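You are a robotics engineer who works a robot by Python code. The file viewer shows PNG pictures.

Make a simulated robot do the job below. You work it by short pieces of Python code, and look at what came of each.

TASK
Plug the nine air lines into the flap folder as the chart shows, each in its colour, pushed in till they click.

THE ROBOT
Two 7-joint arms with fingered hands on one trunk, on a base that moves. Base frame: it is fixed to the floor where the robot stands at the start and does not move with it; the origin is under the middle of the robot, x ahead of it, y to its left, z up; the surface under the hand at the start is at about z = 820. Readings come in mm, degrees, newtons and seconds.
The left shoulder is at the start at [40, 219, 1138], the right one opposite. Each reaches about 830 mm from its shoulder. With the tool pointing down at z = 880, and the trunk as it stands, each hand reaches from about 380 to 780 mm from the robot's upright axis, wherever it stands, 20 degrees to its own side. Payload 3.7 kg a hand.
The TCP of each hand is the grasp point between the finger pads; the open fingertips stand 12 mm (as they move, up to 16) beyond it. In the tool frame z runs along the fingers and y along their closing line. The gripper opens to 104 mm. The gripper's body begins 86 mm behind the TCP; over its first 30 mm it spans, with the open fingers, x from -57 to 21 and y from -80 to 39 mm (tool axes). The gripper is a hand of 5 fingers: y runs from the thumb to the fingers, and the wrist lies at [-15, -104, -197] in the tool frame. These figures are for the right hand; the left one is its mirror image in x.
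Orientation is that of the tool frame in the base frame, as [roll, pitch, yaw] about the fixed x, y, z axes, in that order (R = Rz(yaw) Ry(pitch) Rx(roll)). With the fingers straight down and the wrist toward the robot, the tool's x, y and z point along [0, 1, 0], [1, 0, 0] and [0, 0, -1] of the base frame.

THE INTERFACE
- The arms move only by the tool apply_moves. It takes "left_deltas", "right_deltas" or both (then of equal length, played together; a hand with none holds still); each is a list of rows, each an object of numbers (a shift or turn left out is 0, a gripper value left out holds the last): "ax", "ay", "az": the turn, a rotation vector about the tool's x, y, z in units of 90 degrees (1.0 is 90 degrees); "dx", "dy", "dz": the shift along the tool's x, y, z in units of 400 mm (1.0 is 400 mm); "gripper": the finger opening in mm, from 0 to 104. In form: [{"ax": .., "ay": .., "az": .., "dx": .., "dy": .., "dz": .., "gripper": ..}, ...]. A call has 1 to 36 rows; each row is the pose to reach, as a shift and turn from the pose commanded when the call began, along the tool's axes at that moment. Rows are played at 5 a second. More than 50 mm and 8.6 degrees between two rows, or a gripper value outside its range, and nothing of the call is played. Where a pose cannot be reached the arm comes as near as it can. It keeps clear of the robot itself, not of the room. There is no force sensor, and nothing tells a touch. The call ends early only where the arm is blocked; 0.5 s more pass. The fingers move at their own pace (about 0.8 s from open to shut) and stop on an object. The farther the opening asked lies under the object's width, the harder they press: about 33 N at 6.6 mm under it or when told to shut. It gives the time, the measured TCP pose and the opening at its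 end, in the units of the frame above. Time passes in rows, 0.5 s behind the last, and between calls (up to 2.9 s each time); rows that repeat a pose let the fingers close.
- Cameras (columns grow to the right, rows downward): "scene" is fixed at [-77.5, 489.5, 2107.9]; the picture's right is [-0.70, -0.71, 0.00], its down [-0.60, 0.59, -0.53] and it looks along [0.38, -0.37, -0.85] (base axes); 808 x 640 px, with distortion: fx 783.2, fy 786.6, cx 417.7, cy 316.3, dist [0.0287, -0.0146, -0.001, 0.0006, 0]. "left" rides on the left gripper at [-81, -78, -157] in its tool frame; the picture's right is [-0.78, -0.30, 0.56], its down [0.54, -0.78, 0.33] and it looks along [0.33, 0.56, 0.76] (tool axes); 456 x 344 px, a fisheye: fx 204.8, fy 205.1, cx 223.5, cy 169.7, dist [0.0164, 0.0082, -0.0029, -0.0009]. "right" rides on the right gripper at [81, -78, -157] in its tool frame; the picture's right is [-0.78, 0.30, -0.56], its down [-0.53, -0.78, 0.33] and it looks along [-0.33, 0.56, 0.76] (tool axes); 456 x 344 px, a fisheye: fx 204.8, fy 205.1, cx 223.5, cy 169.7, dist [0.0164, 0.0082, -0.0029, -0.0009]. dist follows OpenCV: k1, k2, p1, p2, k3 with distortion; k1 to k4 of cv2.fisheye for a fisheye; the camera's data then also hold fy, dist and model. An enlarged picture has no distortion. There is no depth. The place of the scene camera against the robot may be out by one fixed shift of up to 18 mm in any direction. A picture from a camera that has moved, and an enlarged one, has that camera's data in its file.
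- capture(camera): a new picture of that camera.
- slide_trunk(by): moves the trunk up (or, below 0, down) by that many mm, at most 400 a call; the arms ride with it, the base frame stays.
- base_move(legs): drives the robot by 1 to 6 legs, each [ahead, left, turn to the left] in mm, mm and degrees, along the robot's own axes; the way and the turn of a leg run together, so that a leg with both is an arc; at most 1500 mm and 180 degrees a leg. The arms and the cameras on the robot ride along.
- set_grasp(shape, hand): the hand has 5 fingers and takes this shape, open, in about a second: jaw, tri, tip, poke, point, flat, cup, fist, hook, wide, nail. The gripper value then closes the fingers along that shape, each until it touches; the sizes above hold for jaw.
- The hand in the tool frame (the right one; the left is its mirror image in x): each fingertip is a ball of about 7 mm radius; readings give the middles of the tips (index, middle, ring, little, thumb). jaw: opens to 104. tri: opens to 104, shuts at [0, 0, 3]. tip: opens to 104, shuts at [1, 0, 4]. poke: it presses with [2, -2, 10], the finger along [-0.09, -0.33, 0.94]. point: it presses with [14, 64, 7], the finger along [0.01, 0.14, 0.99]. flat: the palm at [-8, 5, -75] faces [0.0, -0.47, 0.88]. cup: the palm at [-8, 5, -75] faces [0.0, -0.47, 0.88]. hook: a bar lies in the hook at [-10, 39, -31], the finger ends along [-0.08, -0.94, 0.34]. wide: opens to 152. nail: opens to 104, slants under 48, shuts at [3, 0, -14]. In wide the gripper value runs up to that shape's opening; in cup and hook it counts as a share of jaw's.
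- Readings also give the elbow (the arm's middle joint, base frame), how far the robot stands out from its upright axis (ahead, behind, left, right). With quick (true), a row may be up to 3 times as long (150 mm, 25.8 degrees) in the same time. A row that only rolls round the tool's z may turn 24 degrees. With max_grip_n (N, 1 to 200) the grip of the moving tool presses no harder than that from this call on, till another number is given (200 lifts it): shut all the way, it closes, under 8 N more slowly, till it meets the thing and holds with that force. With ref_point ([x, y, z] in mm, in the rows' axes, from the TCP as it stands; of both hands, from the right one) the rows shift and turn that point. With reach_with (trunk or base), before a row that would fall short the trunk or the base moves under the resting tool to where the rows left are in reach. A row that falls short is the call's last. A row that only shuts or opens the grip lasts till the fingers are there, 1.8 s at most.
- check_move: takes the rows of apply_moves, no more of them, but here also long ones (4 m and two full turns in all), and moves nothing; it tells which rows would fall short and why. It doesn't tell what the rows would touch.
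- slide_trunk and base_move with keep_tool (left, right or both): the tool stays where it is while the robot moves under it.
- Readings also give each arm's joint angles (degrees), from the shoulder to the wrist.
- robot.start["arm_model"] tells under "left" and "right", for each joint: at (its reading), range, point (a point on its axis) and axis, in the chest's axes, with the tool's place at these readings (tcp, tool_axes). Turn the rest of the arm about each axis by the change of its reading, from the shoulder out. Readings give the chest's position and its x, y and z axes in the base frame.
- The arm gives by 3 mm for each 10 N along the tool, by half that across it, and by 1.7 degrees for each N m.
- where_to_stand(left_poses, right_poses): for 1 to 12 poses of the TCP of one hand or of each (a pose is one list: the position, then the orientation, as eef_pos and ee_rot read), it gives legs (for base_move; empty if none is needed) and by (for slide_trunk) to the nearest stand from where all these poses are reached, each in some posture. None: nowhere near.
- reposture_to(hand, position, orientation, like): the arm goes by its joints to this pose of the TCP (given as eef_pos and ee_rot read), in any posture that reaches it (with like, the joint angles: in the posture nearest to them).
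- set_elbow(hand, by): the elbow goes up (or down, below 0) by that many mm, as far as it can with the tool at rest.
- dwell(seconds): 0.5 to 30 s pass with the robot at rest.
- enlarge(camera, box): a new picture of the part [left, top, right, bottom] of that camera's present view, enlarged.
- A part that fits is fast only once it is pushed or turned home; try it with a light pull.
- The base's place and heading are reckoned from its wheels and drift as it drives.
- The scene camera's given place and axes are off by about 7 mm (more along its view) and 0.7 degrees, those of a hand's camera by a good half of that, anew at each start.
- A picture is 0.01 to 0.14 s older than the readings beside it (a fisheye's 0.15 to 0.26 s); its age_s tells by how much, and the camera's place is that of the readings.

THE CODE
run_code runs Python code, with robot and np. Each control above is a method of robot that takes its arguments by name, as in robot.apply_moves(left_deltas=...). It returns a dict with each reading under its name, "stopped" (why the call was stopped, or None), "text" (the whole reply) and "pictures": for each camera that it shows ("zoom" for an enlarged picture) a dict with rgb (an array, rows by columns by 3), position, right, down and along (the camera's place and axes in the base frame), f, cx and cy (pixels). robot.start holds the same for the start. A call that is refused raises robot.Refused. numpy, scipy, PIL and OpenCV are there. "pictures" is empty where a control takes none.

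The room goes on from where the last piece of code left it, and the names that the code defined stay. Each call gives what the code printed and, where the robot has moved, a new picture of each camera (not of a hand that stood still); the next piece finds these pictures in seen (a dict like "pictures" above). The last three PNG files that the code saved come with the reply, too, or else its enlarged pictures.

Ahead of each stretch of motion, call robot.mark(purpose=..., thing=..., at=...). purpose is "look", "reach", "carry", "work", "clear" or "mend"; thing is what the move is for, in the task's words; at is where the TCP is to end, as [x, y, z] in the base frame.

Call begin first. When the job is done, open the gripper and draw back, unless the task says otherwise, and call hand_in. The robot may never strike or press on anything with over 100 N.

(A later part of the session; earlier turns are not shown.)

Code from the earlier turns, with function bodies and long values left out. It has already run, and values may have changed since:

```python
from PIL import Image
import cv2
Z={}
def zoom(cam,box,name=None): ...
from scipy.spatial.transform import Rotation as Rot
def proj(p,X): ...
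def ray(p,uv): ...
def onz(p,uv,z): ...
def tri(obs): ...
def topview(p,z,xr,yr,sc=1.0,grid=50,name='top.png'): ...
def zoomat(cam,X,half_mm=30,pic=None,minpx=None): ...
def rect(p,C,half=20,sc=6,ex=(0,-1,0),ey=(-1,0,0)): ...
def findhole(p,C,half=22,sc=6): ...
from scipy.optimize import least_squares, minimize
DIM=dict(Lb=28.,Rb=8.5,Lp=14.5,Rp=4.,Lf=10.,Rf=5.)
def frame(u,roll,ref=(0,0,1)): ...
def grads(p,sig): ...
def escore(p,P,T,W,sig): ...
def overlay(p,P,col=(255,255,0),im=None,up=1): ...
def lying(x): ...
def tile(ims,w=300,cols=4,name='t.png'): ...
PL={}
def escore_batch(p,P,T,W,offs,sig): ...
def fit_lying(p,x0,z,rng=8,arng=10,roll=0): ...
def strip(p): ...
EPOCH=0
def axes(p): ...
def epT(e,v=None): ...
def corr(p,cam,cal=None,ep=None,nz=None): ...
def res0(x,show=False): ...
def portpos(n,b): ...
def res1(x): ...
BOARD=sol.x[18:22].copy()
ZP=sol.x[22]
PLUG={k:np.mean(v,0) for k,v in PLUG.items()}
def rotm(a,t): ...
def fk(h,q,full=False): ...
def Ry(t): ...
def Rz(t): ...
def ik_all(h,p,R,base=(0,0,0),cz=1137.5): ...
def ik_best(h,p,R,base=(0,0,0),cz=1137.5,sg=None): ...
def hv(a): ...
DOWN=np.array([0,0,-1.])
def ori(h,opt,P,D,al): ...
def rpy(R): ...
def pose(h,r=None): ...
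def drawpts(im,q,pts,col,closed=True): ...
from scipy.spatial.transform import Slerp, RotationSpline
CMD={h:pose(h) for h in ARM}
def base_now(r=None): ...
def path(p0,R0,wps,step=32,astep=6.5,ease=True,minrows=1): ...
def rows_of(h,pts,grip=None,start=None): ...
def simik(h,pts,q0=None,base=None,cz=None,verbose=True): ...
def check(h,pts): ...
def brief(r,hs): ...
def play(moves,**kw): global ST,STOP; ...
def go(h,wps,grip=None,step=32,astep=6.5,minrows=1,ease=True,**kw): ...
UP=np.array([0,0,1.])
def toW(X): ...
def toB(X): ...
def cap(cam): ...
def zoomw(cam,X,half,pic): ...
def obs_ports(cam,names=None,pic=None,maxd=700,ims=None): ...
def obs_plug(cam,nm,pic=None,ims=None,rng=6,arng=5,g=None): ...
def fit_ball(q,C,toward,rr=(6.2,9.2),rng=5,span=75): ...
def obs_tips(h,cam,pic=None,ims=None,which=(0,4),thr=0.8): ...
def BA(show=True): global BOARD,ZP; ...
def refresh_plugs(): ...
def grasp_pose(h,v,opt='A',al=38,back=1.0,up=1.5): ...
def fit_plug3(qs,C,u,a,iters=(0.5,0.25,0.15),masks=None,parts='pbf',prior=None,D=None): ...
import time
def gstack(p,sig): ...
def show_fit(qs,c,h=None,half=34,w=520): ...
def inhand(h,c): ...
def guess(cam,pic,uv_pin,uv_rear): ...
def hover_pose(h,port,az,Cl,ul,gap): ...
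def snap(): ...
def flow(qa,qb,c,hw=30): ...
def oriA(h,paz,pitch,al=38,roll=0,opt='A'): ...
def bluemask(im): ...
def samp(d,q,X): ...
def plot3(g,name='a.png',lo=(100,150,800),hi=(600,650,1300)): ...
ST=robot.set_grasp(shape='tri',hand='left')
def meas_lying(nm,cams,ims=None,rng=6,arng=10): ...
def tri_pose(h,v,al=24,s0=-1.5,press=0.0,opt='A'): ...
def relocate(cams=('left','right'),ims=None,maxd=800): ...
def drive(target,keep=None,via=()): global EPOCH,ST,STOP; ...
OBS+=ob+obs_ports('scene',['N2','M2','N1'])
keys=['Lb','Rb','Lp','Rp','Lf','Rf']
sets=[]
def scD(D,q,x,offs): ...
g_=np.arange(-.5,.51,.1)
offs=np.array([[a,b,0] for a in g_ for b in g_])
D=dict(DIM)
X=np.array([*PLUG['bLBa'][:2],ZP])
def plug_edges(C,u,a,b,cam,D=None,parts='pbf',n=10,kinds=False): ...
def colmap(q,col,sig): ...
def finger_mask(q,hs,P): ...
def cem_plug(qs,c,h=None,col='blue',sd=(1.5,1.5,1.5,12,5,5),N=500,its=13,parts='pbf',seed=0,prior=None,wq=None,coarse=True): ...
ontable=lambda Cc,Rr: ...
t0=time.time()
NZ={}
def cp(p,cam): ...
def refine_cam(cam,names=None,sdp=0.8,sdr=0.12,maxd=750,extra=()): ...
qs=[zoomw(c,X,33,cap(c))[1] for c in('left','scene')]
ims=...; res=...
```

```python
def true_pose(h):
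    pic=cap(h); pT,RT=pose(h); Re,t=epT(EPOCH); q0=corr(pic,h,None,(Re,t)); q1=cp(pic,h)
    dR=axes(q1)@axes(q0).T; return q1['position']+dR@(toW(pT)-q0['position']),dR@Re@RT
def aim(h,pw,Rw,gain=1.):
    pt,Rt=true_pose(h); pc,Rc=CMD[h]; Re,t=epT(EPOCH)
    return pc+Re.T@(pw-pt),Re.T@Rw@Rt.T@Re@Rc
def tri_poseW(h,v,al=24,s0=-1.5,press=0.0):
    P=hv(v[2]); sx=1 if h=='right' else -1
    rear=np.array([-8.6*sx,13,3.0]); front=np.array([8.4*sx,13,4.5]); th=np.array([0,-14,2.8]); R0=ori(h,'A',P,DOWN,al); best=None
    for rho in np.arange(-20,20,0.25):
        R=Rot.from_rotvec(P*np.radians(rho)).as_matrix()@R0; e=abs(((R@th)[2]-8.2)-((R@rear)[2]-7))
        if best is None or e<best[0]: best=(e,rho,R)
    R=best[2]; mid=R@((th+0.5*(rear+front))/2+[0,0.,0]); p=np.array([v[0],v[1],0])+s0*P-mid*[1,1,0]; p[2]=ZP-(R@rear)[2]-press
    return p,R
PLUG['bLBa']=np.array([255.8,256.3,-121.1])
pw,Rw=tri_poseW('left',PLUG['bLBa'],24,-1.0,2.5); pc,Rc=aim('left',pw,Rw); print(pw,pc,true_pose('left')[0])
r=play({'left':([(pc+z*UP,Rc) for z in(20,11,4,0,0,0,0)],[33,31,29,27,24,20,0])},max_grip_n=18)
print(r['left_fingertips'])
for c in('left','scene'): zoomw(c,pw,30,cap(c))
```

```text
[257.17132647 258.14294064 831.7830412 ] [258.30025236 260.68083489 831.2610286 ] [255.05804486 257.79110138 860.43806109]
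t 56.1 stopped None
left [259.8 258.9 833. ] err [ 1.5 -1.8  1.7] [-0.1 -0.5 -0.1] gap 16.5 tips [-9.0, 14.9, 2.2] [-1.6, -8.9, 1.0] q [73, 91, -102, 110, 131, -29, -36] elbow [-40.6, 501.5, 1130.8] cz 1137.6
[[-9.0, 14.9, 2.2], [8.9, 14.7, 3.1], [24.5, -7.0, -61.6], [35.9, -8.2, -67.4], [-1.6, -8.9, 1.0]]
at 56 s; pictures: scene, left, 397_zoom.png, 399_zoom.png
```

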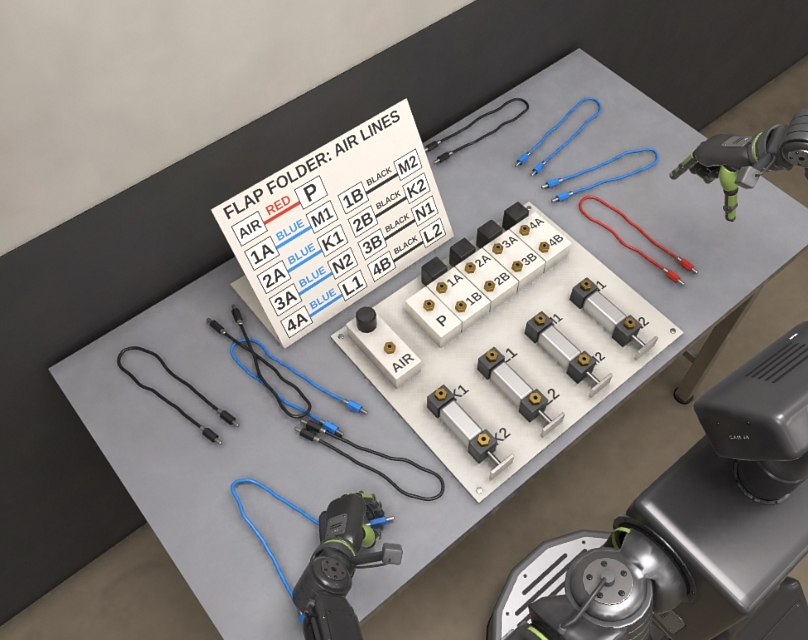

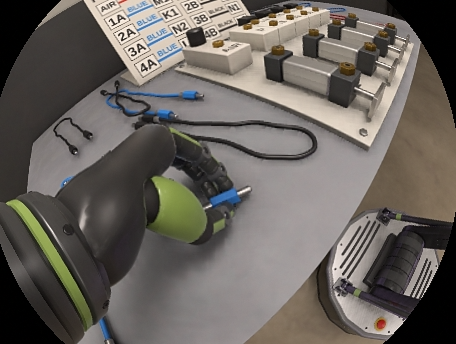

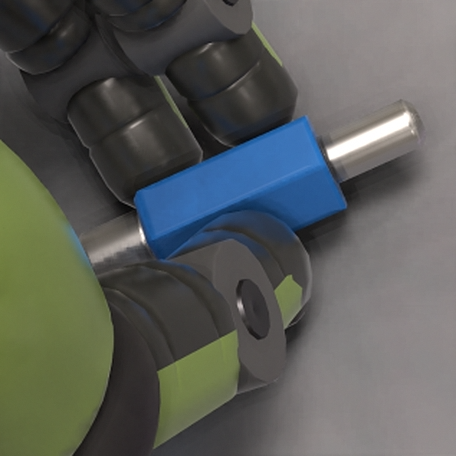

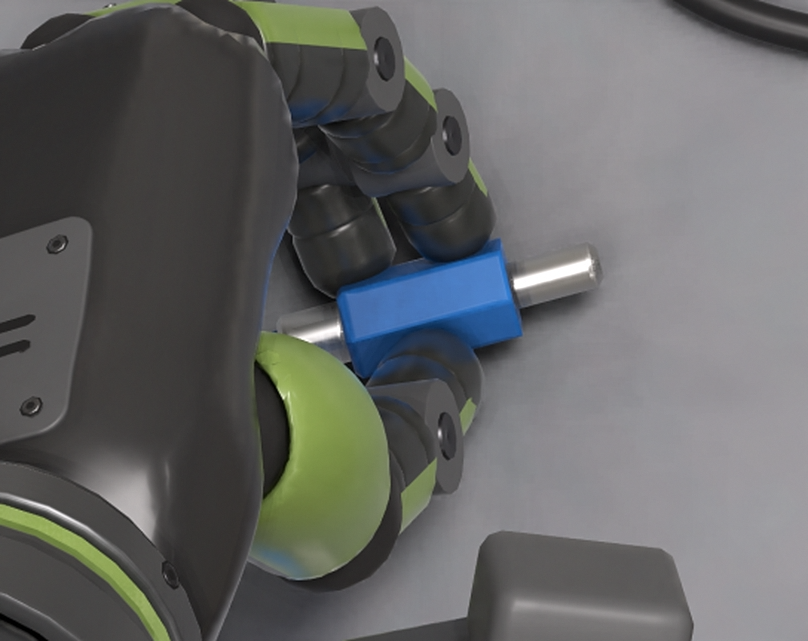

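```python
HELD={}
def held(h,col,cams=None,al0=(22,),show=True,init=None,w=520,gain=1.,sd=(1.5,1.5,1.5,10,5,4),mask=None,ypri=0.01):
    cams=cams or (h,); pt,Rt=true_pose(h); sx=1 if h=='right' else -1; t=np.array(ST[h+'_fingertips'])
    ym=(0.5*(t[0,1]+t[1,1])-5.7+t[4,1]+5.2)/2 if t[1,2]>-20 else (t[0,1]+t[4,1])/2
    qs=[zoomw(c,pt+Rt@[8*sx,0,5],34,cap(c))[1] for c in cams]
    if gain!=1:
        for q in qs: q['rgb']=np.clip(q['rgb'].astype(float)*gain,0,255).astype(np.uint8)
    pri=lambda Cc,Rr:ypri*(((Cc-pt)@Rt[:,1]-ym)/1.5)**2
    starts=[]
    if init is not None: starts=[(pt+Rt@init[0],)+tuple((Rt@init[1]@Rot.from_rotvec([ro,0,0],degrees=True).as_matrix()).T) for ro in(0,20,-20)]
    else:
        for al in al0:
            u=Rt@[sx*np.cos(np.radians(al)),0,np.sin(np.radians(al))]
            starts+=[(pt+Rt@[1.5*sx,ym,4],)+frame(u,np.radians(ro),Rt[:,2]) for ro in(0,15,30,45)]
    res=[cem_plug(qs,c,mask or h,col,seed=i,sd=sd,prior=pri) for i,c in enumerate(starts)]; res.sort(key=lambda r:-r[1])
    for c,s,_ in res[:3]:
        Cl=Rt.T@(c[0]-pt); ul=Rt.T@c[1]
        print('score %.3f'%s,'centre',Cl.round(1),'alpha %.1f beta %.1f'%(np.degrees(np.arctan2(ul[2],sx*ul[0])),np.degrees(np.arcsin(ul[1]))),'roll',round(np.degrees(np.arctan2(c[2]@np.cross(c[1],Rt[:,1]),c[2]@Rt[:,1]))%60),'ym %.1f'%ym,'tipW',(c[0]+27*c[1]).round(1),'uW',c[1].round(3))
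    c=res[0][0]; HELD[h]=(Rt.T@(c[0]-pt),Rt.T@np.array(c[1:]).T)
    ims=show_fit(qs,c,mask or h,w=w)
    if show: tile(ims,w,len(ims))
    return c,qs,ims
robot.mark(purpose='carry',thing='blue air line (2A-K1), first plug',at=(portpos('K1',BOARD)+15*UP).round().tolist())
pc,Rc=CMD['left']
r=play({'left':([(pc+z*UP,Rc) for z in(5,14,30,50,70,82)],0)}); print(r['left_fingertips'])
refine_cam('left'); c,qs,_=held('left','blue',('left','scene'),al0=(12,24))
```

```text
t 57.7 stopped None
left [257.7 260.5 913. ] err [-0.6 -0.2 -0.3] [-0.1 -0.2 -0. ] gap 14.9 tips [-9.9, 14.0, 2.9] [0.0, -10.3, 1.2] q [78, 96, -91, 115, 124, -41, -20] elbow [-68.4, 502.9, 1142.2] cz 1137.6
[[-9.9, 14.0, 2.9], [9.1, 14.3, 3.0], [25.8, -4.7, -66.4], [36.9, -6.1, -70.3], [0.0, -10.3, 1.2]]
left pose fix [-0.27  1.81 -4.66 -0.02 -0.03  0.1 ] sd [0.2  0.17 0.24 0.03 0.02 0.02] ports ['AIR', 'P', '1A', '1B', 'K1', 'K2', '2B', 'L1', 'L2', 'M1', 'M2'] rms 0.05
score 1.085 centre [-1.5  3.1  7.2] alpha 19.2 beta 1.5 roll 0 ym 1.7 tipW [244.6 231.8 905.2] uW [-0.495 -0.865  0.088]
score 1.078 centre [-1.2  3.1  6.8] alpha 21.0 beta 2.1 roll 60 ym 1.7 tipW [245.  232.  904.6] uW [-0.485 -0.873  0.059]
score 1.078 centre [-1.2  3.1  6.8] alpha 21.0 beta 2.1 roll 60 ym 1.7 tipW [245.  232.  904.6] uW [-0.485 -0.873  0.059]
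at 58 s; pictures: scene, left, t.png
```

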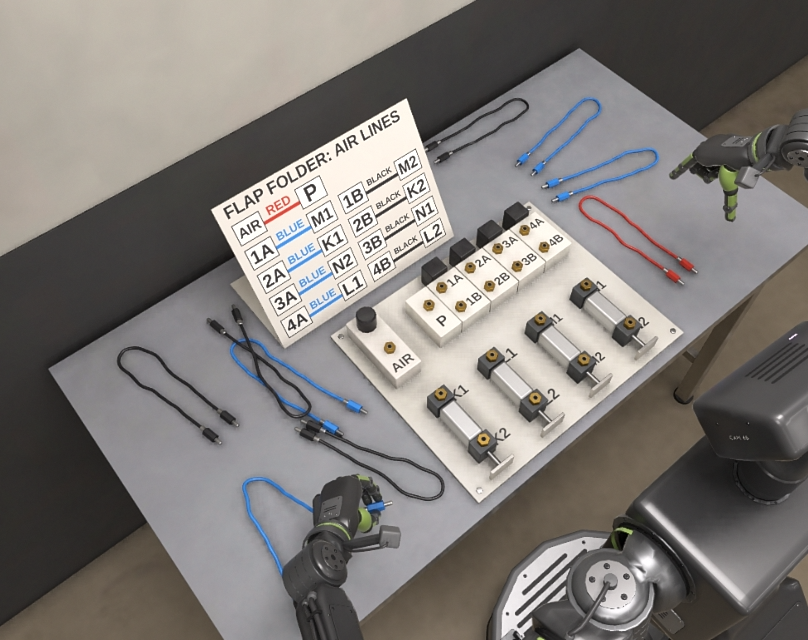

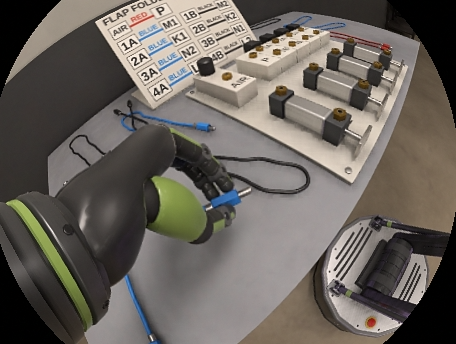

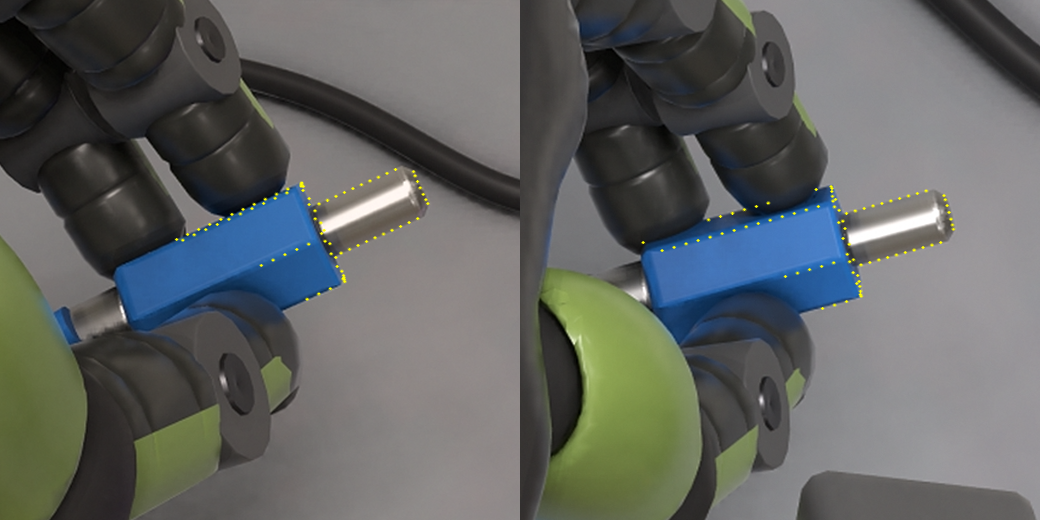

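```python
r=robot.capture(camera='left'); print(r['text'][:300],r['pictures']['left']['age_s'],r['pictures']['left']['position'],seen['left']['position'],list(r.keys()))
refine_cam('left'); c,qs,_=held('left','blue',('left','scene'),al0=(20,)); c,qs,_=held('left','blue',('left',),al0=(20,),show=False)
```

```text
taken 0.2 [ 170.   300.3 1084.2] [ 170.   300.3 1084.2] ['stopped', 'text', 'taken', 'pictures']
left pose fix [-0.26  1.81 -4.66 -0.02 -0.03  0.1 ] sd [0.2  0.17 0.24 0.03 0.02 0.02] ports ['AIR', 'P', '1A', '1B', 'K1', 'K2', '2B', 'L1', 'L2', 'M1', 'M2'] rms 0.05
score 1.081 centre [-1.2  3.   6.8] alpha 21.0 beta 2.1 roll 60 ym 1.7 tipW [245.  232.  904.6] uW [-0.485 -0.873  0.059]
score 1.081 centre [-1.2  3.   6.8] alpha 20.9 beta 2.1 roll 60 ym 1.7 tipW [245.  232.  904.6] uW [-0.485 -0.873  0.059]
score 1.048 centre [-1.3  2.6  6.7] alpha 19.5 beta 2.4 roll 51 ym 1.7 tipW [244.8 232.2 905.4] uW [-0.482 -0.872  0.084]
score 1.216 centre [-2.2  0.7  3.1] alpha 22.6 beta 4.4 roll 51 ym 1.7 tipW [244.  233.3 907.5] uW [-0.448 -0.893  0.035]
score 1.215 centre [-1.8  1.4  4.4] alpha 22.0 beta 4.0 roll 51 ym 1.7 tipW [244.5 232.9 906.4] uW [-0.454 -0.89   0.044]
score 1.180 centre [-1.6  2.3  5.4] alpha 21.1 beta 2.4 roll 60 ym 1.7 tipW [244.6 232.6 905.9] uW [-0.479 -0.876  0.056]
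at 58 s; pictures: t.png
```

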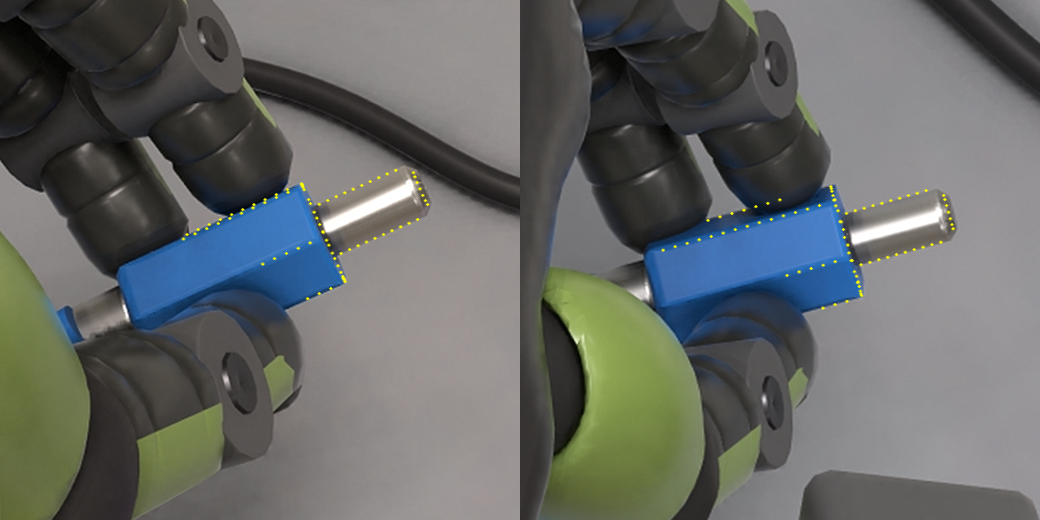

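```python
def plug_pose(h,port,az,gap,tilt=(0,0)):
    """world tool pose that stands the held plug upright, its tip gap mm over the port"""
    Cl,Al=HELD[h]; ul=Al[:,0]; dl=np.array([0,0,1.])-ul[2]*ul; dl/=np.linalg.norm(dl)
    D=-hv(az); R=np.array([DOWN,D,np.cross(DOWN,D)]).T@np.array([ul,dl,np.cross(ul,dl)])
    R=Rot.from_rotvec([tilt[0],tilt[1],0],degrees=True).as_matrix()@R
    return portpos(port,BOARD)+UP*gap-R@(Cl+27*ul),R
def WB(p,R):
    Re,t=epT(EPOCH); return toB(p),Re.T@R
def slerp(A,B,t): return Slerp([0,1],Rot.from_matrix([A,B]))(t).as_matrix()
def settle(s=0.5):
    global ST
    ST=robot.dwell(seconds=s)
def camlow(h,pts):
    sx=1 if h=='right' else -1; return np.array([(p+R@[85*sx,-85,-167]) for p,R in pts])
ph,Rh=WB(*plug_pose('left','K1',170,10)); pc,Rc=CMD['left']
pts=path(pc,Rc,[((pc+ph)/2*[1,1,0]+965*UP,slerp(Rc,Rh,0.55)),(ph+20*UP,Rh),(ph,Rh)],step=26,astep=7)
simik('left',pts); print(camlow('left',pts)[-6:].round())
pr,Rr=CMD['right']; ptsr=path(pr,Rr,[([330,-400,1050],Rz(np.radians(80))@Rr)]); simik('right',ptsr)
rr=robot.check_move(left_deltas=rows_of('left',pts),right_deltas=rows_of('right',ptsr+[ptsr[-1]]*(len(pts)-len(ptsr)))); print(rr['text'])
```

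```text
left 19 rows; margins [27, 24, 21, 19, 16, 5, -24, -11, 9, 8, 7, 6, 7, 7, 8, 9, 10, 11, 12] maxjump 32 q [  84.   61. -111.  132.   -8.  -29.    9.] elbow [ 113.  439. 1113.]
[[138. 162. 985.]
 [147. 155. 970.]
 [155. 153. 955.]
 [164. 157. 940.]
 [166. 159. 925.]
 [166. 159. 916.]]
right 14 rows; margins [21, 24, 26, 24, 26, 26, 26, 26, 25, 24, 22, 19, 17, 16] maxjump 10 q [ 83.  55. -55.  71. 110. -99. -58.] elbow [  51. -514. 1126.]
every row is in reach
left fingertips at the last pose, as now bent (base frame): [[327.0, 23.0, 914.0], [334.0, 21.0, 931.0], [281.0, 48.0, 973.0], [282.0, 48.0, 986.0], [335.0, 46.0, 925.0]]
right fingertips at the last pose, as now bent (base frame): [[343.0, -344.0, 1050.0], [336.0, -406.0, 1099.0], [350.0, -413.0, 1107.0], [361.0, -418.0, 1114.0], [313.0, -458.0, 1050.0]]
at 58 s; pictures: scene
```

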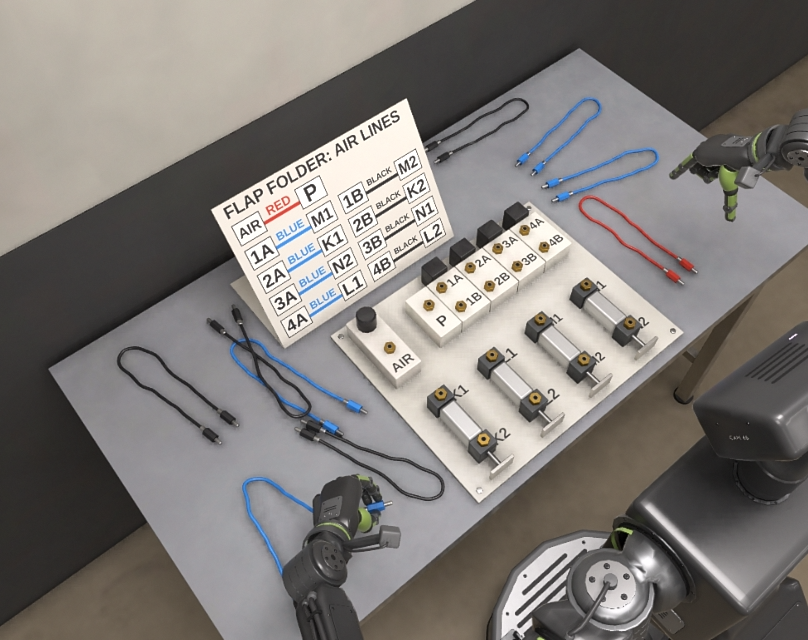

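```python
ph,Rh=WB(*plug_pose('left','K1',158,10))
pts=path(pc,Rc,[((pc+ph)/2*[1,1,0]+[15,0,965],slerp(Rc,Rh,0.55)),(ph+20*UP,Rh),(ph,Rh)],step=26,astep=6.5)
simik('left',pts)
r=play({'left':(pts,0),'right':(ptsr,None)}); settle(); print(ST['left_fingertips'])
refine_cam('left'); refine_cam('right')
c,qs,ims=held('left','blue',('left','right'),init=HELD['left'],w=600,sd=(1.5,1.5,1.5,10,8,4))
```

```text
left 21 rows; margins [28, 26, 24, 23, 21, -2, -29, -15, 4, 15, 15, 14, 13, 13, 13, 14, 14, 15, 16, 17, 18] maxjump 27 q [ 65.  66. -86. 126.  45. -12. -53.] elbow [  80.  455. 1075.]
t 63.3 stopped None
left [331.5  36.  925.6] err [ 0.1 -1.2  1.5] [ 0.3 -0.   0.1] gap 0.0 tips [-8.9, 4.7, 4.0] [-0.7, -0.8, 1.7] q [71, 66, -93, 127, 38, -11, -45] elbow [82.1, 452.7, 1087.2] cz 1137.9
right [ 328.4 -401.  1051. ] err [-1.6 -1.   1. ] [-0.   0.  -0.1] gap 103.7 tips [0.1, 57.7, 2.1] [-0.3, -60.0, 2.0] q [74, 51, -37, 73, 101, -106, -54] elbow [63.8, -506.4, 1095.1] cz 1137.9
[[-8.9, 4.7, 4.0], [7.2, 3.2, 3.7], [25.1, -4.3, -66.6], [36.8, -5.3, -70.2], [-0.7, -0.8, 1.7]]
left pose fix [-0.42  0.18 -1.1   0.05  0.01 -0.02] sd [0.31 0.79 0.37 0.12 0.12 0.11] ports ['K2'] rms 0.02
right pose fix [ 1.44  3.66 -0.7  -0.16 -0.03  0.16] sd [0.21 0.13 0.19 0.02 0.03 0.01] ports ['AIR', 'P', '1A', '1B', 'K1', 'K2', '2B', 'L1', 'L2', '3A', '3B', 'M1', 'M2', '4A', '4B', 'N1', 'N2'] rms 0.02
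score 0.564 centre [-1.2  1.5  1. ] alpha -0.1 beta -44.2 roll 9 ym 1.3 tipW [331.4  54.8 906.6] uW [ 0.047  0.797 -0.602]
score 0.521 centre [ 1.   2.2 -0.3] alpha -5.5 beta -22.0 roll 0 ym 1.3 tipW [323.4  48.2 904.1] uW [-0.224  0.578 -0.784]
score 0.477 centre [-0.3  1.7  0.2] alpha -4.9 beta -15.1 roll 2 ym 1.3 tipW [322.1  46.1 901.5] uW [-0.278  0.481 -0.831]
at 64 s; pictures: scene, right, left, t.png
```

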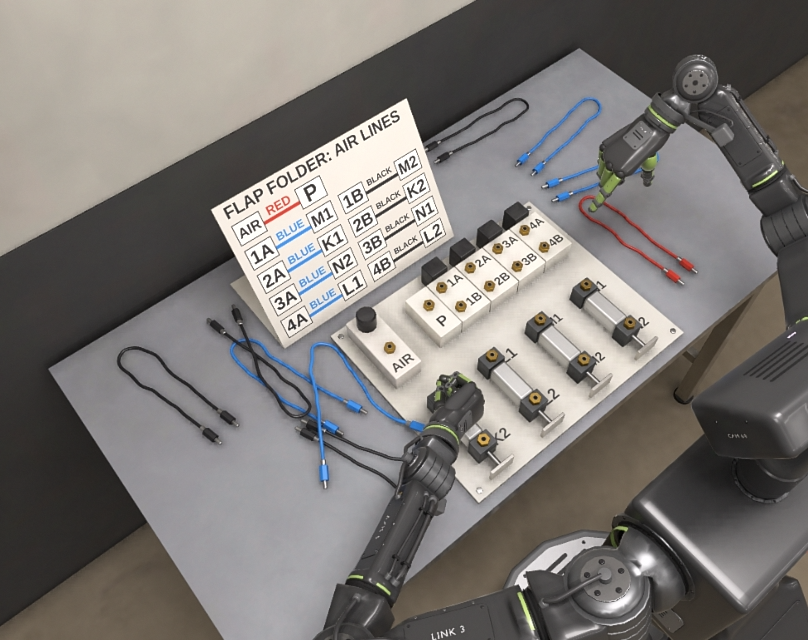

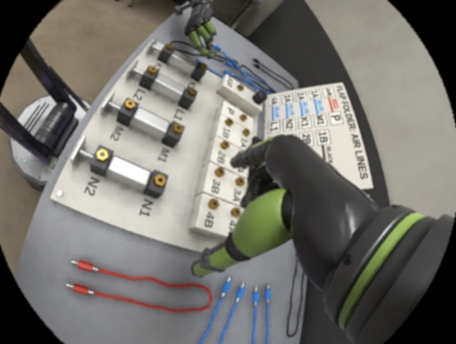

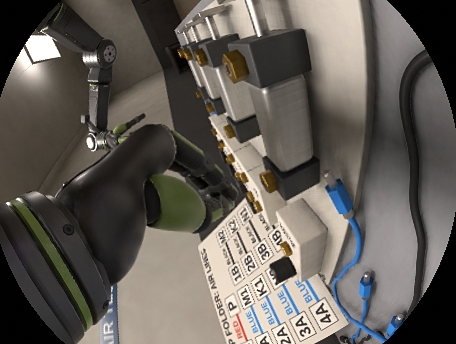

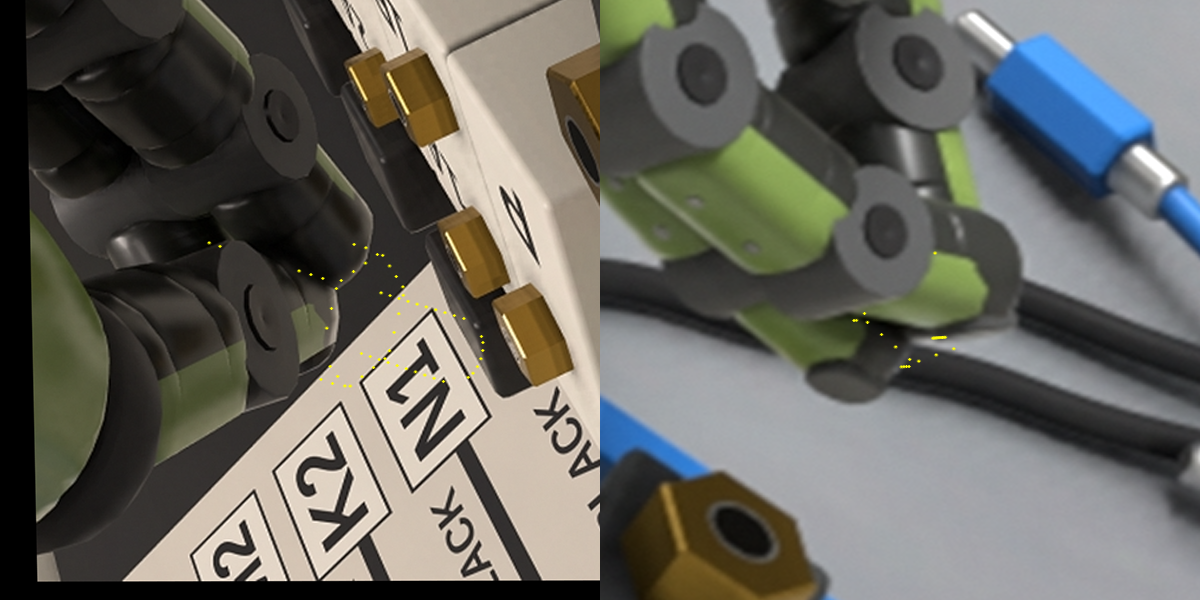

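```python
pics=cap('scene')
p=robot.enlarge(camera='scene',box=[200,290,470,504])['pictures']['zoom']; Image.fromarray(p['rgb']).save('a.png')
topview(cp(pics,'scene'),826,(130,880),(-100,560),1.3,name='b.png')
p=robot.enlarge(camera='left',box=[290,140,440,340])['pictures']['zoom']; Image.fromarray(p['rgb']).save('c.png')
```

```text
at 64 s; pictures: a.png, b.png, c.png
```

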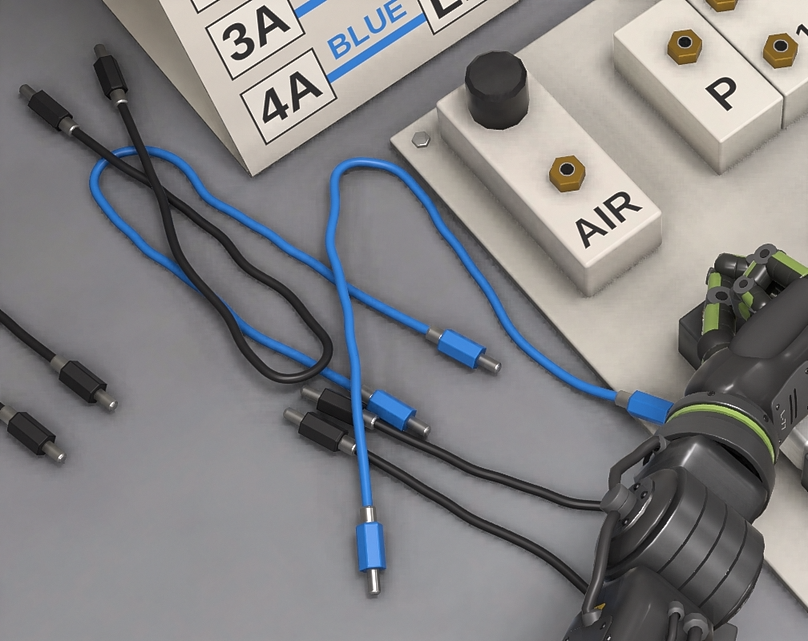

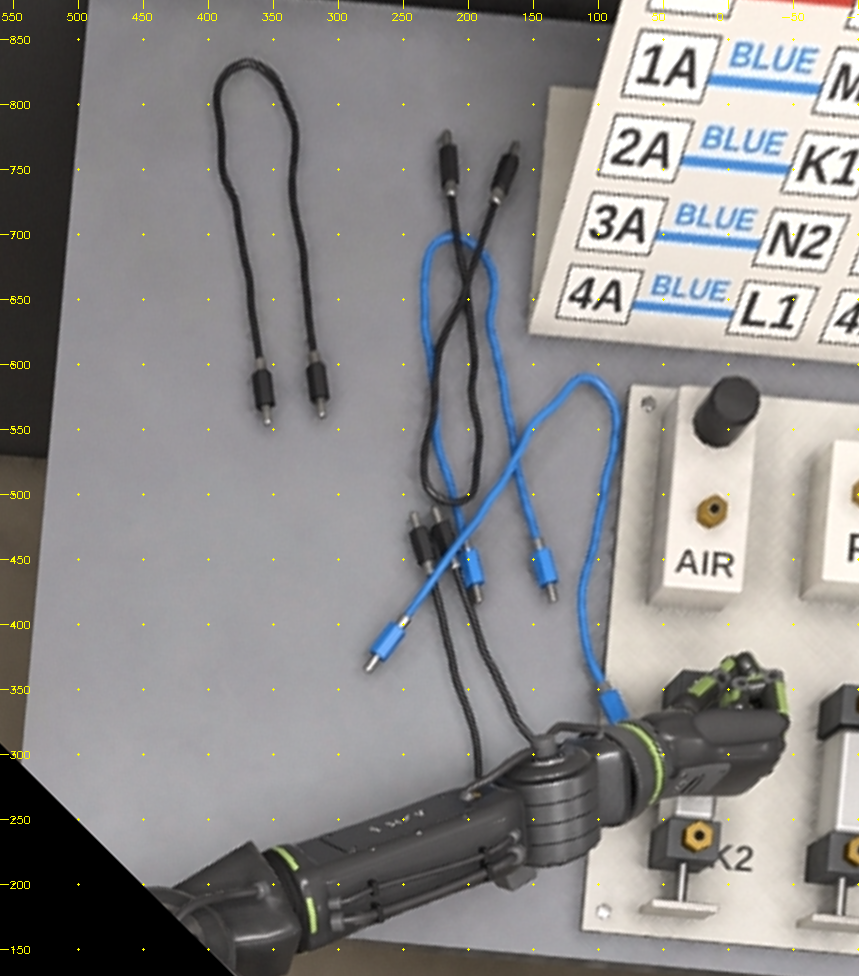

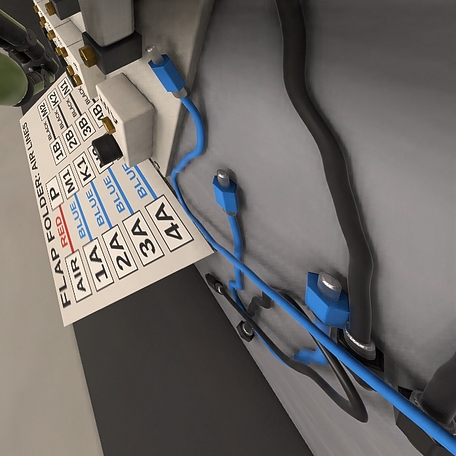

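```python
def lying_fit(nm,col,cams=('scene',),g=None,ims=None,zsd=1.0,h=None,sd=(2,2,1,10,3,4)):
    g=PLUG[nm] if g is None else g; X=np.array([g[0],g[1],ZP]); qs=[zoomw(c,X,36,cap(c))[1] for c in cams]; qs=[q for q in qs if q is not None]
    pri=lambda Cc,Rr:0.02*((Cc[:,2]-ZP)/zsd)**2+0.004*(np.degrees(Rr[:,2,0])/2)**2
    res=[cem_plug(qs,(X,)+frame(hv(g[2]),np.radians(ro)),h,col,seed=i,sd=sd,prior=pri) for i,ro in enumerate((0,0,15,-15,30))]
    res.sort(key=lambda r:-r[1]); c,s,_=res[0]
    v=np.array([c[0][0],c[0][1],np.degrees(np.arctan2(c[1][1],c[1][0]))]); roll=(np.degrees(np.arctan2(c[2][2],c[2]@np.cross(UP,c[1])))+30)%60-30
    print(nm,cams,v.round(1),'z %.1f pitch %.1f roll %.0f score %.2f'%(c[0][2],np.degrees(np.arcsin(c[1][2])),roll,s),'next',(res[1][0][0]-c[0]).round(1)); PLUG[nm]=v
    if ims is not None: ims+=show_fit(qs,c,h,w=400)
    return c
ims=[]; c=lying_fit('bLBb','blue',g=np.array([384,263,143.]),ims=ims); tile(ims,400,1)
pw,Rw=tri_poseW('left',PLUG['bLBb'],20)
for b in[(-140,-30,-5),(-100,0,-5),(-100,0,-15),(-70,20,-5),(-120,-30,-20),(-100,-40,-20)]:
    print(b,int(ik_best('left',pw,Rw,b,sg=-1)[0]),ik_best('left',pw,Rw,b,sg=-1)[1],[int(ik_best('left',portpos('K1',BOARD)+20*UP,oriA('left',a,90,20,0),b,sg=-1)[0]) for a in(120,135,150)])
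```

```text
bLBb ('scene',) [384.6 262.6 143. ] z 829.2 pitch -7.2 roll -16 score 1.18 next [ 0.  -0.  -0.1]
(-140, -30, -5) -99 None [18, 26, 24]
(-100, 0, -5) 14 [  89.40291685   30.15947554 -128.0882101    42.41862348  148.07657874 -100.41991791 -114.1132015 ] [20, 26, 16]
(-100, 0, -15) 20 [  92.87282559   49.86176495 -126.27479757   59.25677869  143.09598281  -94.63123104 -109.1233225 ] [20, 19, 10]
(-70, 20, -5) 20 [  89.52511063   37.30336889 -119.12579249   58.6951313   140.6030791   -94.73250197 -104.41850993] [22, 20, 11]
(-120, -30, -20) 17 [  93.33639886   56.09146192 -129.54320203   54.25058494  143.37333277  -97.85315538 -114.90563382] [17, 21, 11]
(-100, -40, -20) 18 [  93.9997577    61.52434197 -126.77044135   61.37335235  139.30660922  -96.53399319 -112.31836783] [18, 18, 8]
at 64 s; pictures: t.png
```

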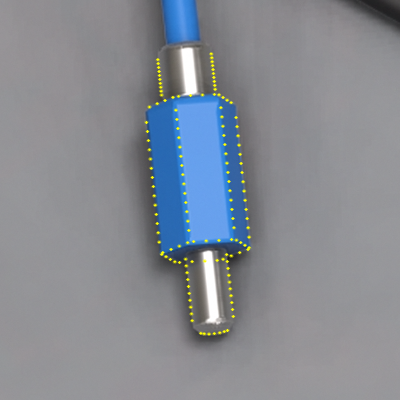

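```python
pw,Rw=tri_poseW('left',PLUG['bLBb'],20,0.5)
robot.mark(purpose='mend',thing='blue air line (2A-K1): take it up again by its other plug',at=toB(pw).round().tolist())
pc,Rc=CMD['left']; pg,Rg=WB(pw,Rw)
pts=path(pc,Rc,[(pc+[-5,20,50],slerp(Rc,Rg,0.15)),([320,190,1000],slerp(Rc,Rg,0.6))]); simik('left',pts)
r=play({'left':(pts,list(np.linspace(8,34,len(pts))))})
drive((-100,0,-15)); settle(); ob=relocate()
pg,Rg=WB(pw,Rw); pts=path(*CMD['left'],[(pg+70*UP,slerp(CMD['left'][1],Rg,0.85)),(pg+25*UP,Rg)],step=26); simik('left',pts); check('left',pts)
```

```text
left 10 rows; margins [17, 17, 19, 23, 27, 31, 33, 29, 27, 27] maxjump 38 q [ 116.   62. -114.   95.  137.  -76.  -98.] elbow [  94.  446. 1202.]
t 66.3 stopped None
left [ 318.8  188.6 1000.2] err [-1.2 -1.4  0.2] [ 0.1 -0.1 -0.4] gap 35.4 tips [-8.8, 24.0, 4.7] [1.4, -25.1, 2.6] q [111, 64, -106, 95, 135, -78, -96] elbow [92.8, 444.9, 1186.3] cz 1135.8
legs [[37.2, 37.1, -9.6]] now [-98.8  -1.1 -14.9] stopped None t 68.0 [('left', [393.0, 138.0, 1000.0]), ('right', [302.0, -443.0, 1052.0])]
drift [-1.46  1.66 -0.22] n [('left', 5), ('right', 17)] rms 0.87
left 10 rows; margins [29, 28, 27, 25, 22, 20, 19, 19, 18, 18] maxjump 6 q [  95.   52. -123.   62.  141.  -97. -105.] elbow [ 260.  382. 1143.]
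every row is in reach
left fingertips at the last pose, as now bent (base frame): [[362.0, 248.0, 860.0], [375.0, 239.0, 854.0], [424.0, 244.0, 902.0], [436.0, 237.0, 904.0], [399.0, 282.0, 854.0]]
at 69 s; pictures: scene, right, left, 529_zoom.png, 530_zoom.png, 531_zoom.png
```

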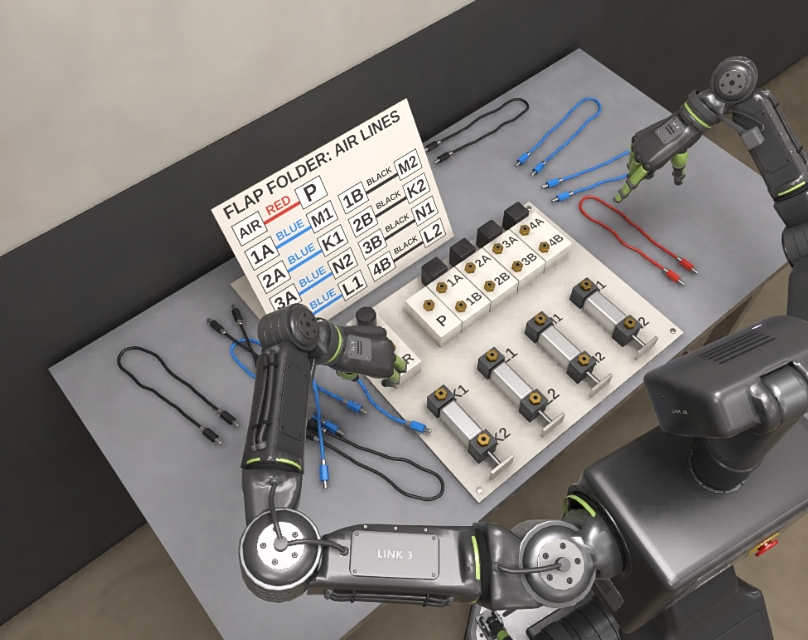

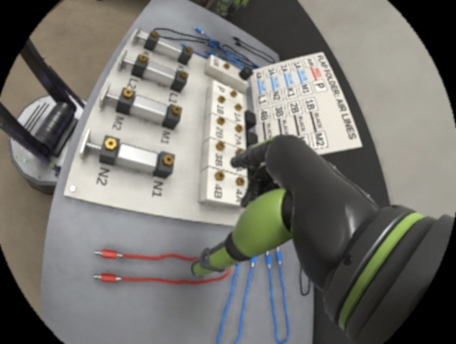

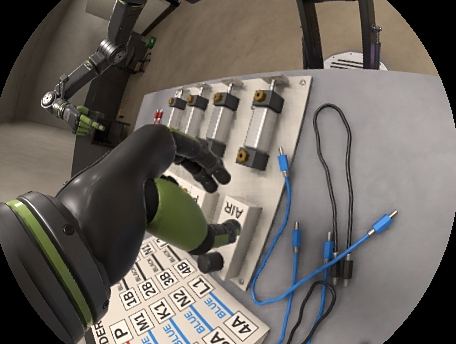

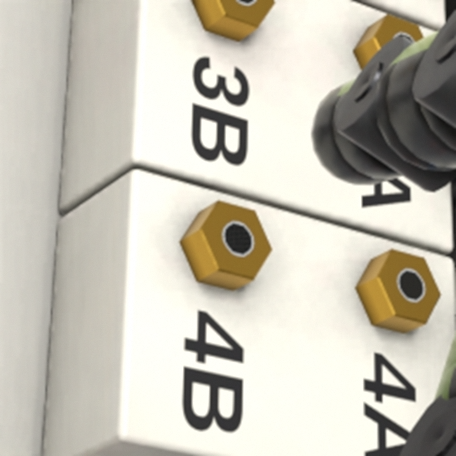

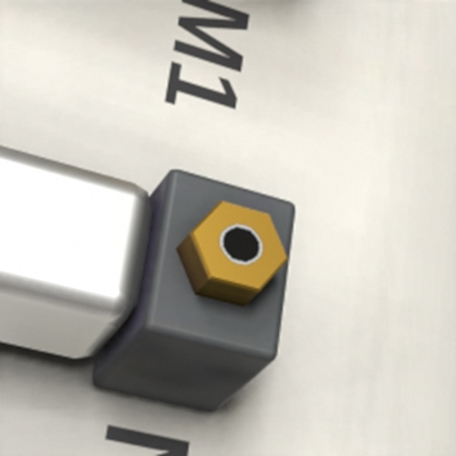

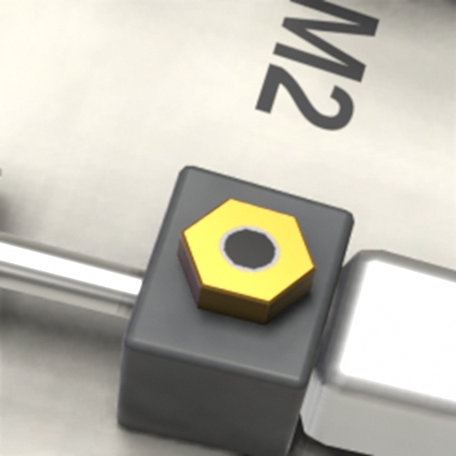

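```python
OBS+=ob; L=BA()
pw,Rw=tri_poseW('left',PLUG['bLBb'],15,0.5); pg,Rg=WB(pw,Rw)
pts=path(*CMD['left'],[(pg+70*UP,slerp(CMD['left'][1],Rg,0.85)),(pg+25*UP,Rg)],step=26)
r=play({'left':(pts,32)}); settle(); refine_cam('left')
ims=[]; c=lying_fit('bLBb','blue',('left',),ims=ims,h='left',zsd=2); c=lying_fit('bLBb','blue',('left','scene'),ims=ims,h='left',zsd=3); tile(ims,400,3)
```

```text
cost 39.5 n 543
scene [-0.92 11.1   5.51  0.38 -0.07  0.12] [1.14 0.88 0.62 0.03 0.05 0.05]
left [ 1.37  4.88  2.91 -0.06  0.26  0.14] [0.46 0.42 0.48 0.04 0.04 0.05]
right [-0.11 -1.53 -7.22  0.15  0.17  0.04] [0.46 0.43 0.57 0.05 0.04 0.05]
board [ 488.31 -127.7   884.11   -5.1 ] ZP 829.56 [0.33 0.31 0.56 0.05 0.63]
{('left', 0): array([-0.37,  0.81, -0.27]), ('left', 4): array([ 0.16, -0.02, -0.36]), ('right', 0): array([-0.12, -0.19, -1.08])}
noise rms [0.23 0.13 0.27 0.05 0.04 0.05] {1: array([-1.3 , -0.64, -0.14]), 2: array([-1.1 ,  2.17, -0.18])}
t 71.0 stopped None
left [384.5 260.6 860. ] err [-0.4 -0.9  0.9] [-0.   0.3 -0.1] gap 31.5 tips [-8.8, 23.0, 4.0] [-0.4, -24.2, 3.4] q [93, 58, -115, 69, 135, -94, -104] elbow [243.8, 403.1, 1140.1] cz 1136.9
left pose fix [ 0.11 -2.01  1.02  0.05  0.08 -0.01] sd [0.29 0.17 0.27 0.03 0.03 0.03] ports ['P', '1A', '1B', 'K1', 'K2', '2A', '2B', 'L1', 'L2', 'M1'] rms 0.04
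bLBb ('left',) [383.3 261.8 140.1] z 829.5 pitch -5.7 roll -10 score 1.26 next [-0.  -0.1 -0.2]
bLBb ('left', 'scene') [383.7 262.8 142.8] z 831.8 pitch -5.8 roll -10 score 1.09 next [ 0.  0. -0.]
at 71 s; pictures: scene, left, t.png
```

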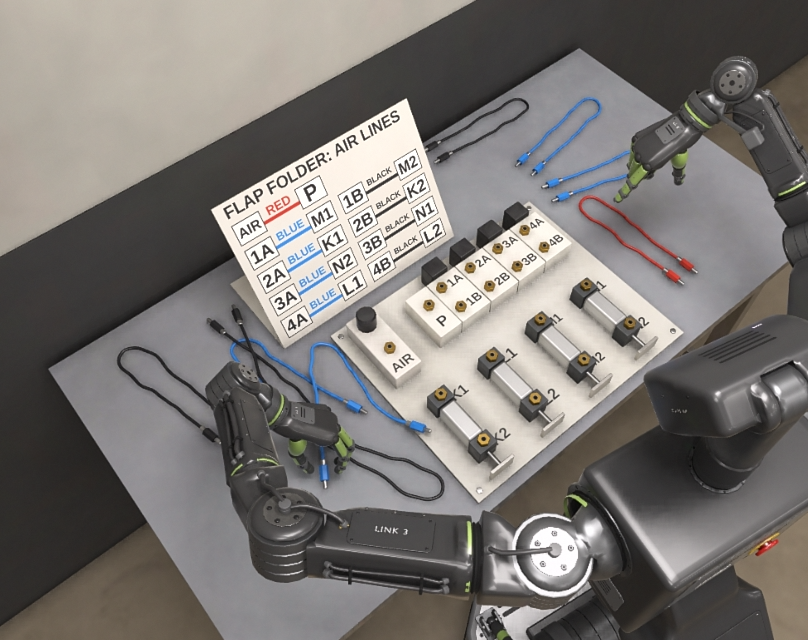

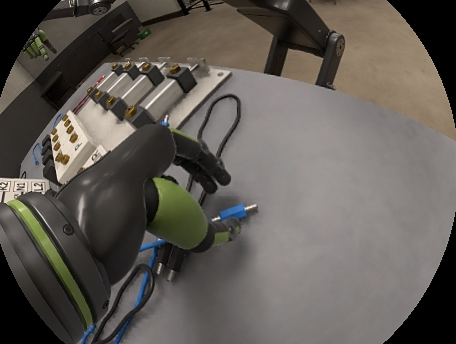

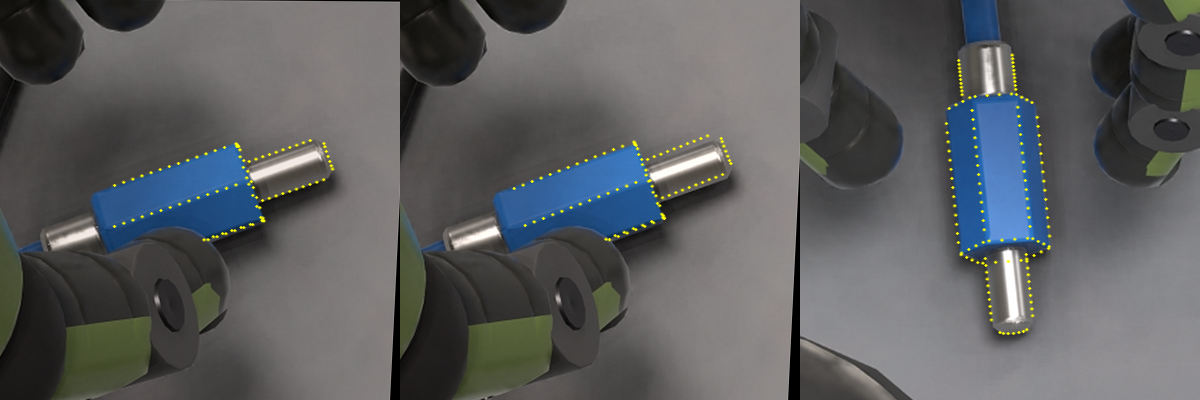

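```python
PLUG['bLBb']=np.array([383.8,262.8,142.5])
pw,Rw=tri_poseW('left',PLUG['bLBb'],15,0.5,1.5); pc,Rc=aim('left',pw,Rw)
r=play({'left':([(pc+z*UP,Rc) for z in(20,11,4,0,0,0,0)],[32,31,29,27,24,20,0])},max_grip_n=18)
r=play({'left':([(pc,Rc)]*2,0)},max_grip_n=200); settle(); print(ST['left_fingertips'])
LOG=[]
def logheld(tag,cams=('left',),init=None):
    refine_cam('left'); c,qs,ims=held('left','blue',cams,init=init,al0=(15,25),show=False,w=400)
    cv2.putText(ims[0],tag,(5,20),0,0.7,(255,255,0),2); LOG.extend(ims); print(tag,ST['left_finger_gap'],ST['left_fingertips'][:2],ST['left_fingertips'][4])
logheld('on table')
robot.mark(purpose='carry',thing='blue air line (2A-K1), first plug',at=(portpos('K1',BOARD)+15*UP).round().tolist())
r=play({'left':([(pc+z*UP,Rc) for z in(5,14,30,50,60)],0)}); settle(); logheld('lift 60',init=HELD['left'])
tile(LOG,400,4)
```

```text
t 73.9 stopped None
left [383.8 263.1 832.1] err [-0.7 -1.3  1.6] [-0.3 -0.  -0.2] gap 18.5 tips [-8.2, 15.1, 2.7] [-0.7, -9.3, 0.8] q [89, 57, -115, 67, 135, -92, -107] elbow [244.8, 397.8, 1128.8] cz 1137.0
t 74.8 stopped None
left [384.1 263.5 833.5] err [-0.4 -0.9  3. ] [-0.  0. -0.] gap 13.6 tips [-10.4, 13.3, 3.6] [-1.9, -7.0, 0.2] q [90, 57, -115, 67, 135, -92, -106] elbow [242.9, 398.7, 1127.2] cz 1137.0
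[[-8.5, 15.3, 3.8], [12.4, 11.5, 2.2], [25.2, -4.7, -64.4], [37.3, -6.4, -71.8], [-2.0, -6.2, 0.3]]
left pose fix [-1.02 -0.49 -0.07 -0.07  0.09  0.01] sd [0.34 0.2  0.3  0.04 0.04 0.04] ports ['AIR', 'P', '1A', '1B', 'K1', 'K2', 'L1'] rms 0.07
score 1.148 centre [ 1.2  4.2 -0.9] alpha 29.6 beta -2.8 roll 43 ym 3.4 tipW [362.4 276.9 827.3] uW [-0.746  0.615 -0.257]
score 1.090 centre [ 1.2  4.6 -0. ] alpha 24.4 beta -5.7 roll 44 ym 3.4 tipW [362.5 278.1 828.9] uW [-0.726  0.667 -0.169]
score 1.083 centre [1.2 4.4 0.1] alpha 24.2 beta -5.0 roll 24 ym 3.4 tipW [362.4 278.  828.8] uW [-0.733  0.659 -0.166]
on table 12.5 [[-8.5, 15.3, 3.8], [12.4, 11.5, 2.2]] [-2.0, -6.2, 0.3]
t 77.2 stopped None
left [384.  262.8 890.3] err [-0.5 -1.6 -0.2] [ 0.  -0.1 -0.1] gap 12.2 tips [-8.6, 8.9, 2.5] [3.6, -7.1, 1.2] q [97, 59, -114, 71, 135, -97, -101] elbow [234.6, 411.6, 1151.5] cz 1136.5
left pose fix [-0.96 -0.87 -1.01 -0.02 -0.02  0.07] sd [0.27 0.16 0.25 0.03 0.03 0.03] ports ['P', '1A', '1B', 'K1', 'K2', '2A', '2B', 'L1', 'L2', '3A', '3B', 'M1'] rms 0.06
score 1.284 centre [ 3.1  1.5 -3.6] alpha 41.3 beta -2.5 roll 38 ym 1.6 tipW [366.5 274.  879.7] uW [-0.696  0.56  -0.449]
score 1.262 centre [ 3.3  1.7 -3.3] alpha 40.8 beta -2.7 roll 38 ym 1.6 tipW [366.4 274.  879.6] uW [-0.697  0.566 -0.441]
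score 1.095 centre [ 3.1  2.1 -2.6] alpha 36.0 beta -5.8 roll 12 ym 1.6 tipW [366.1 275.6 881. ] uW [-0.686  0.629 -0.365]
lift 60 11.6 [[-8.4, 11.2, 2.6], [9.1, 11.6, 2.1]] [0.5, -7.6, 0.5]
at 78 s; pictures: scene, left, t.png
```

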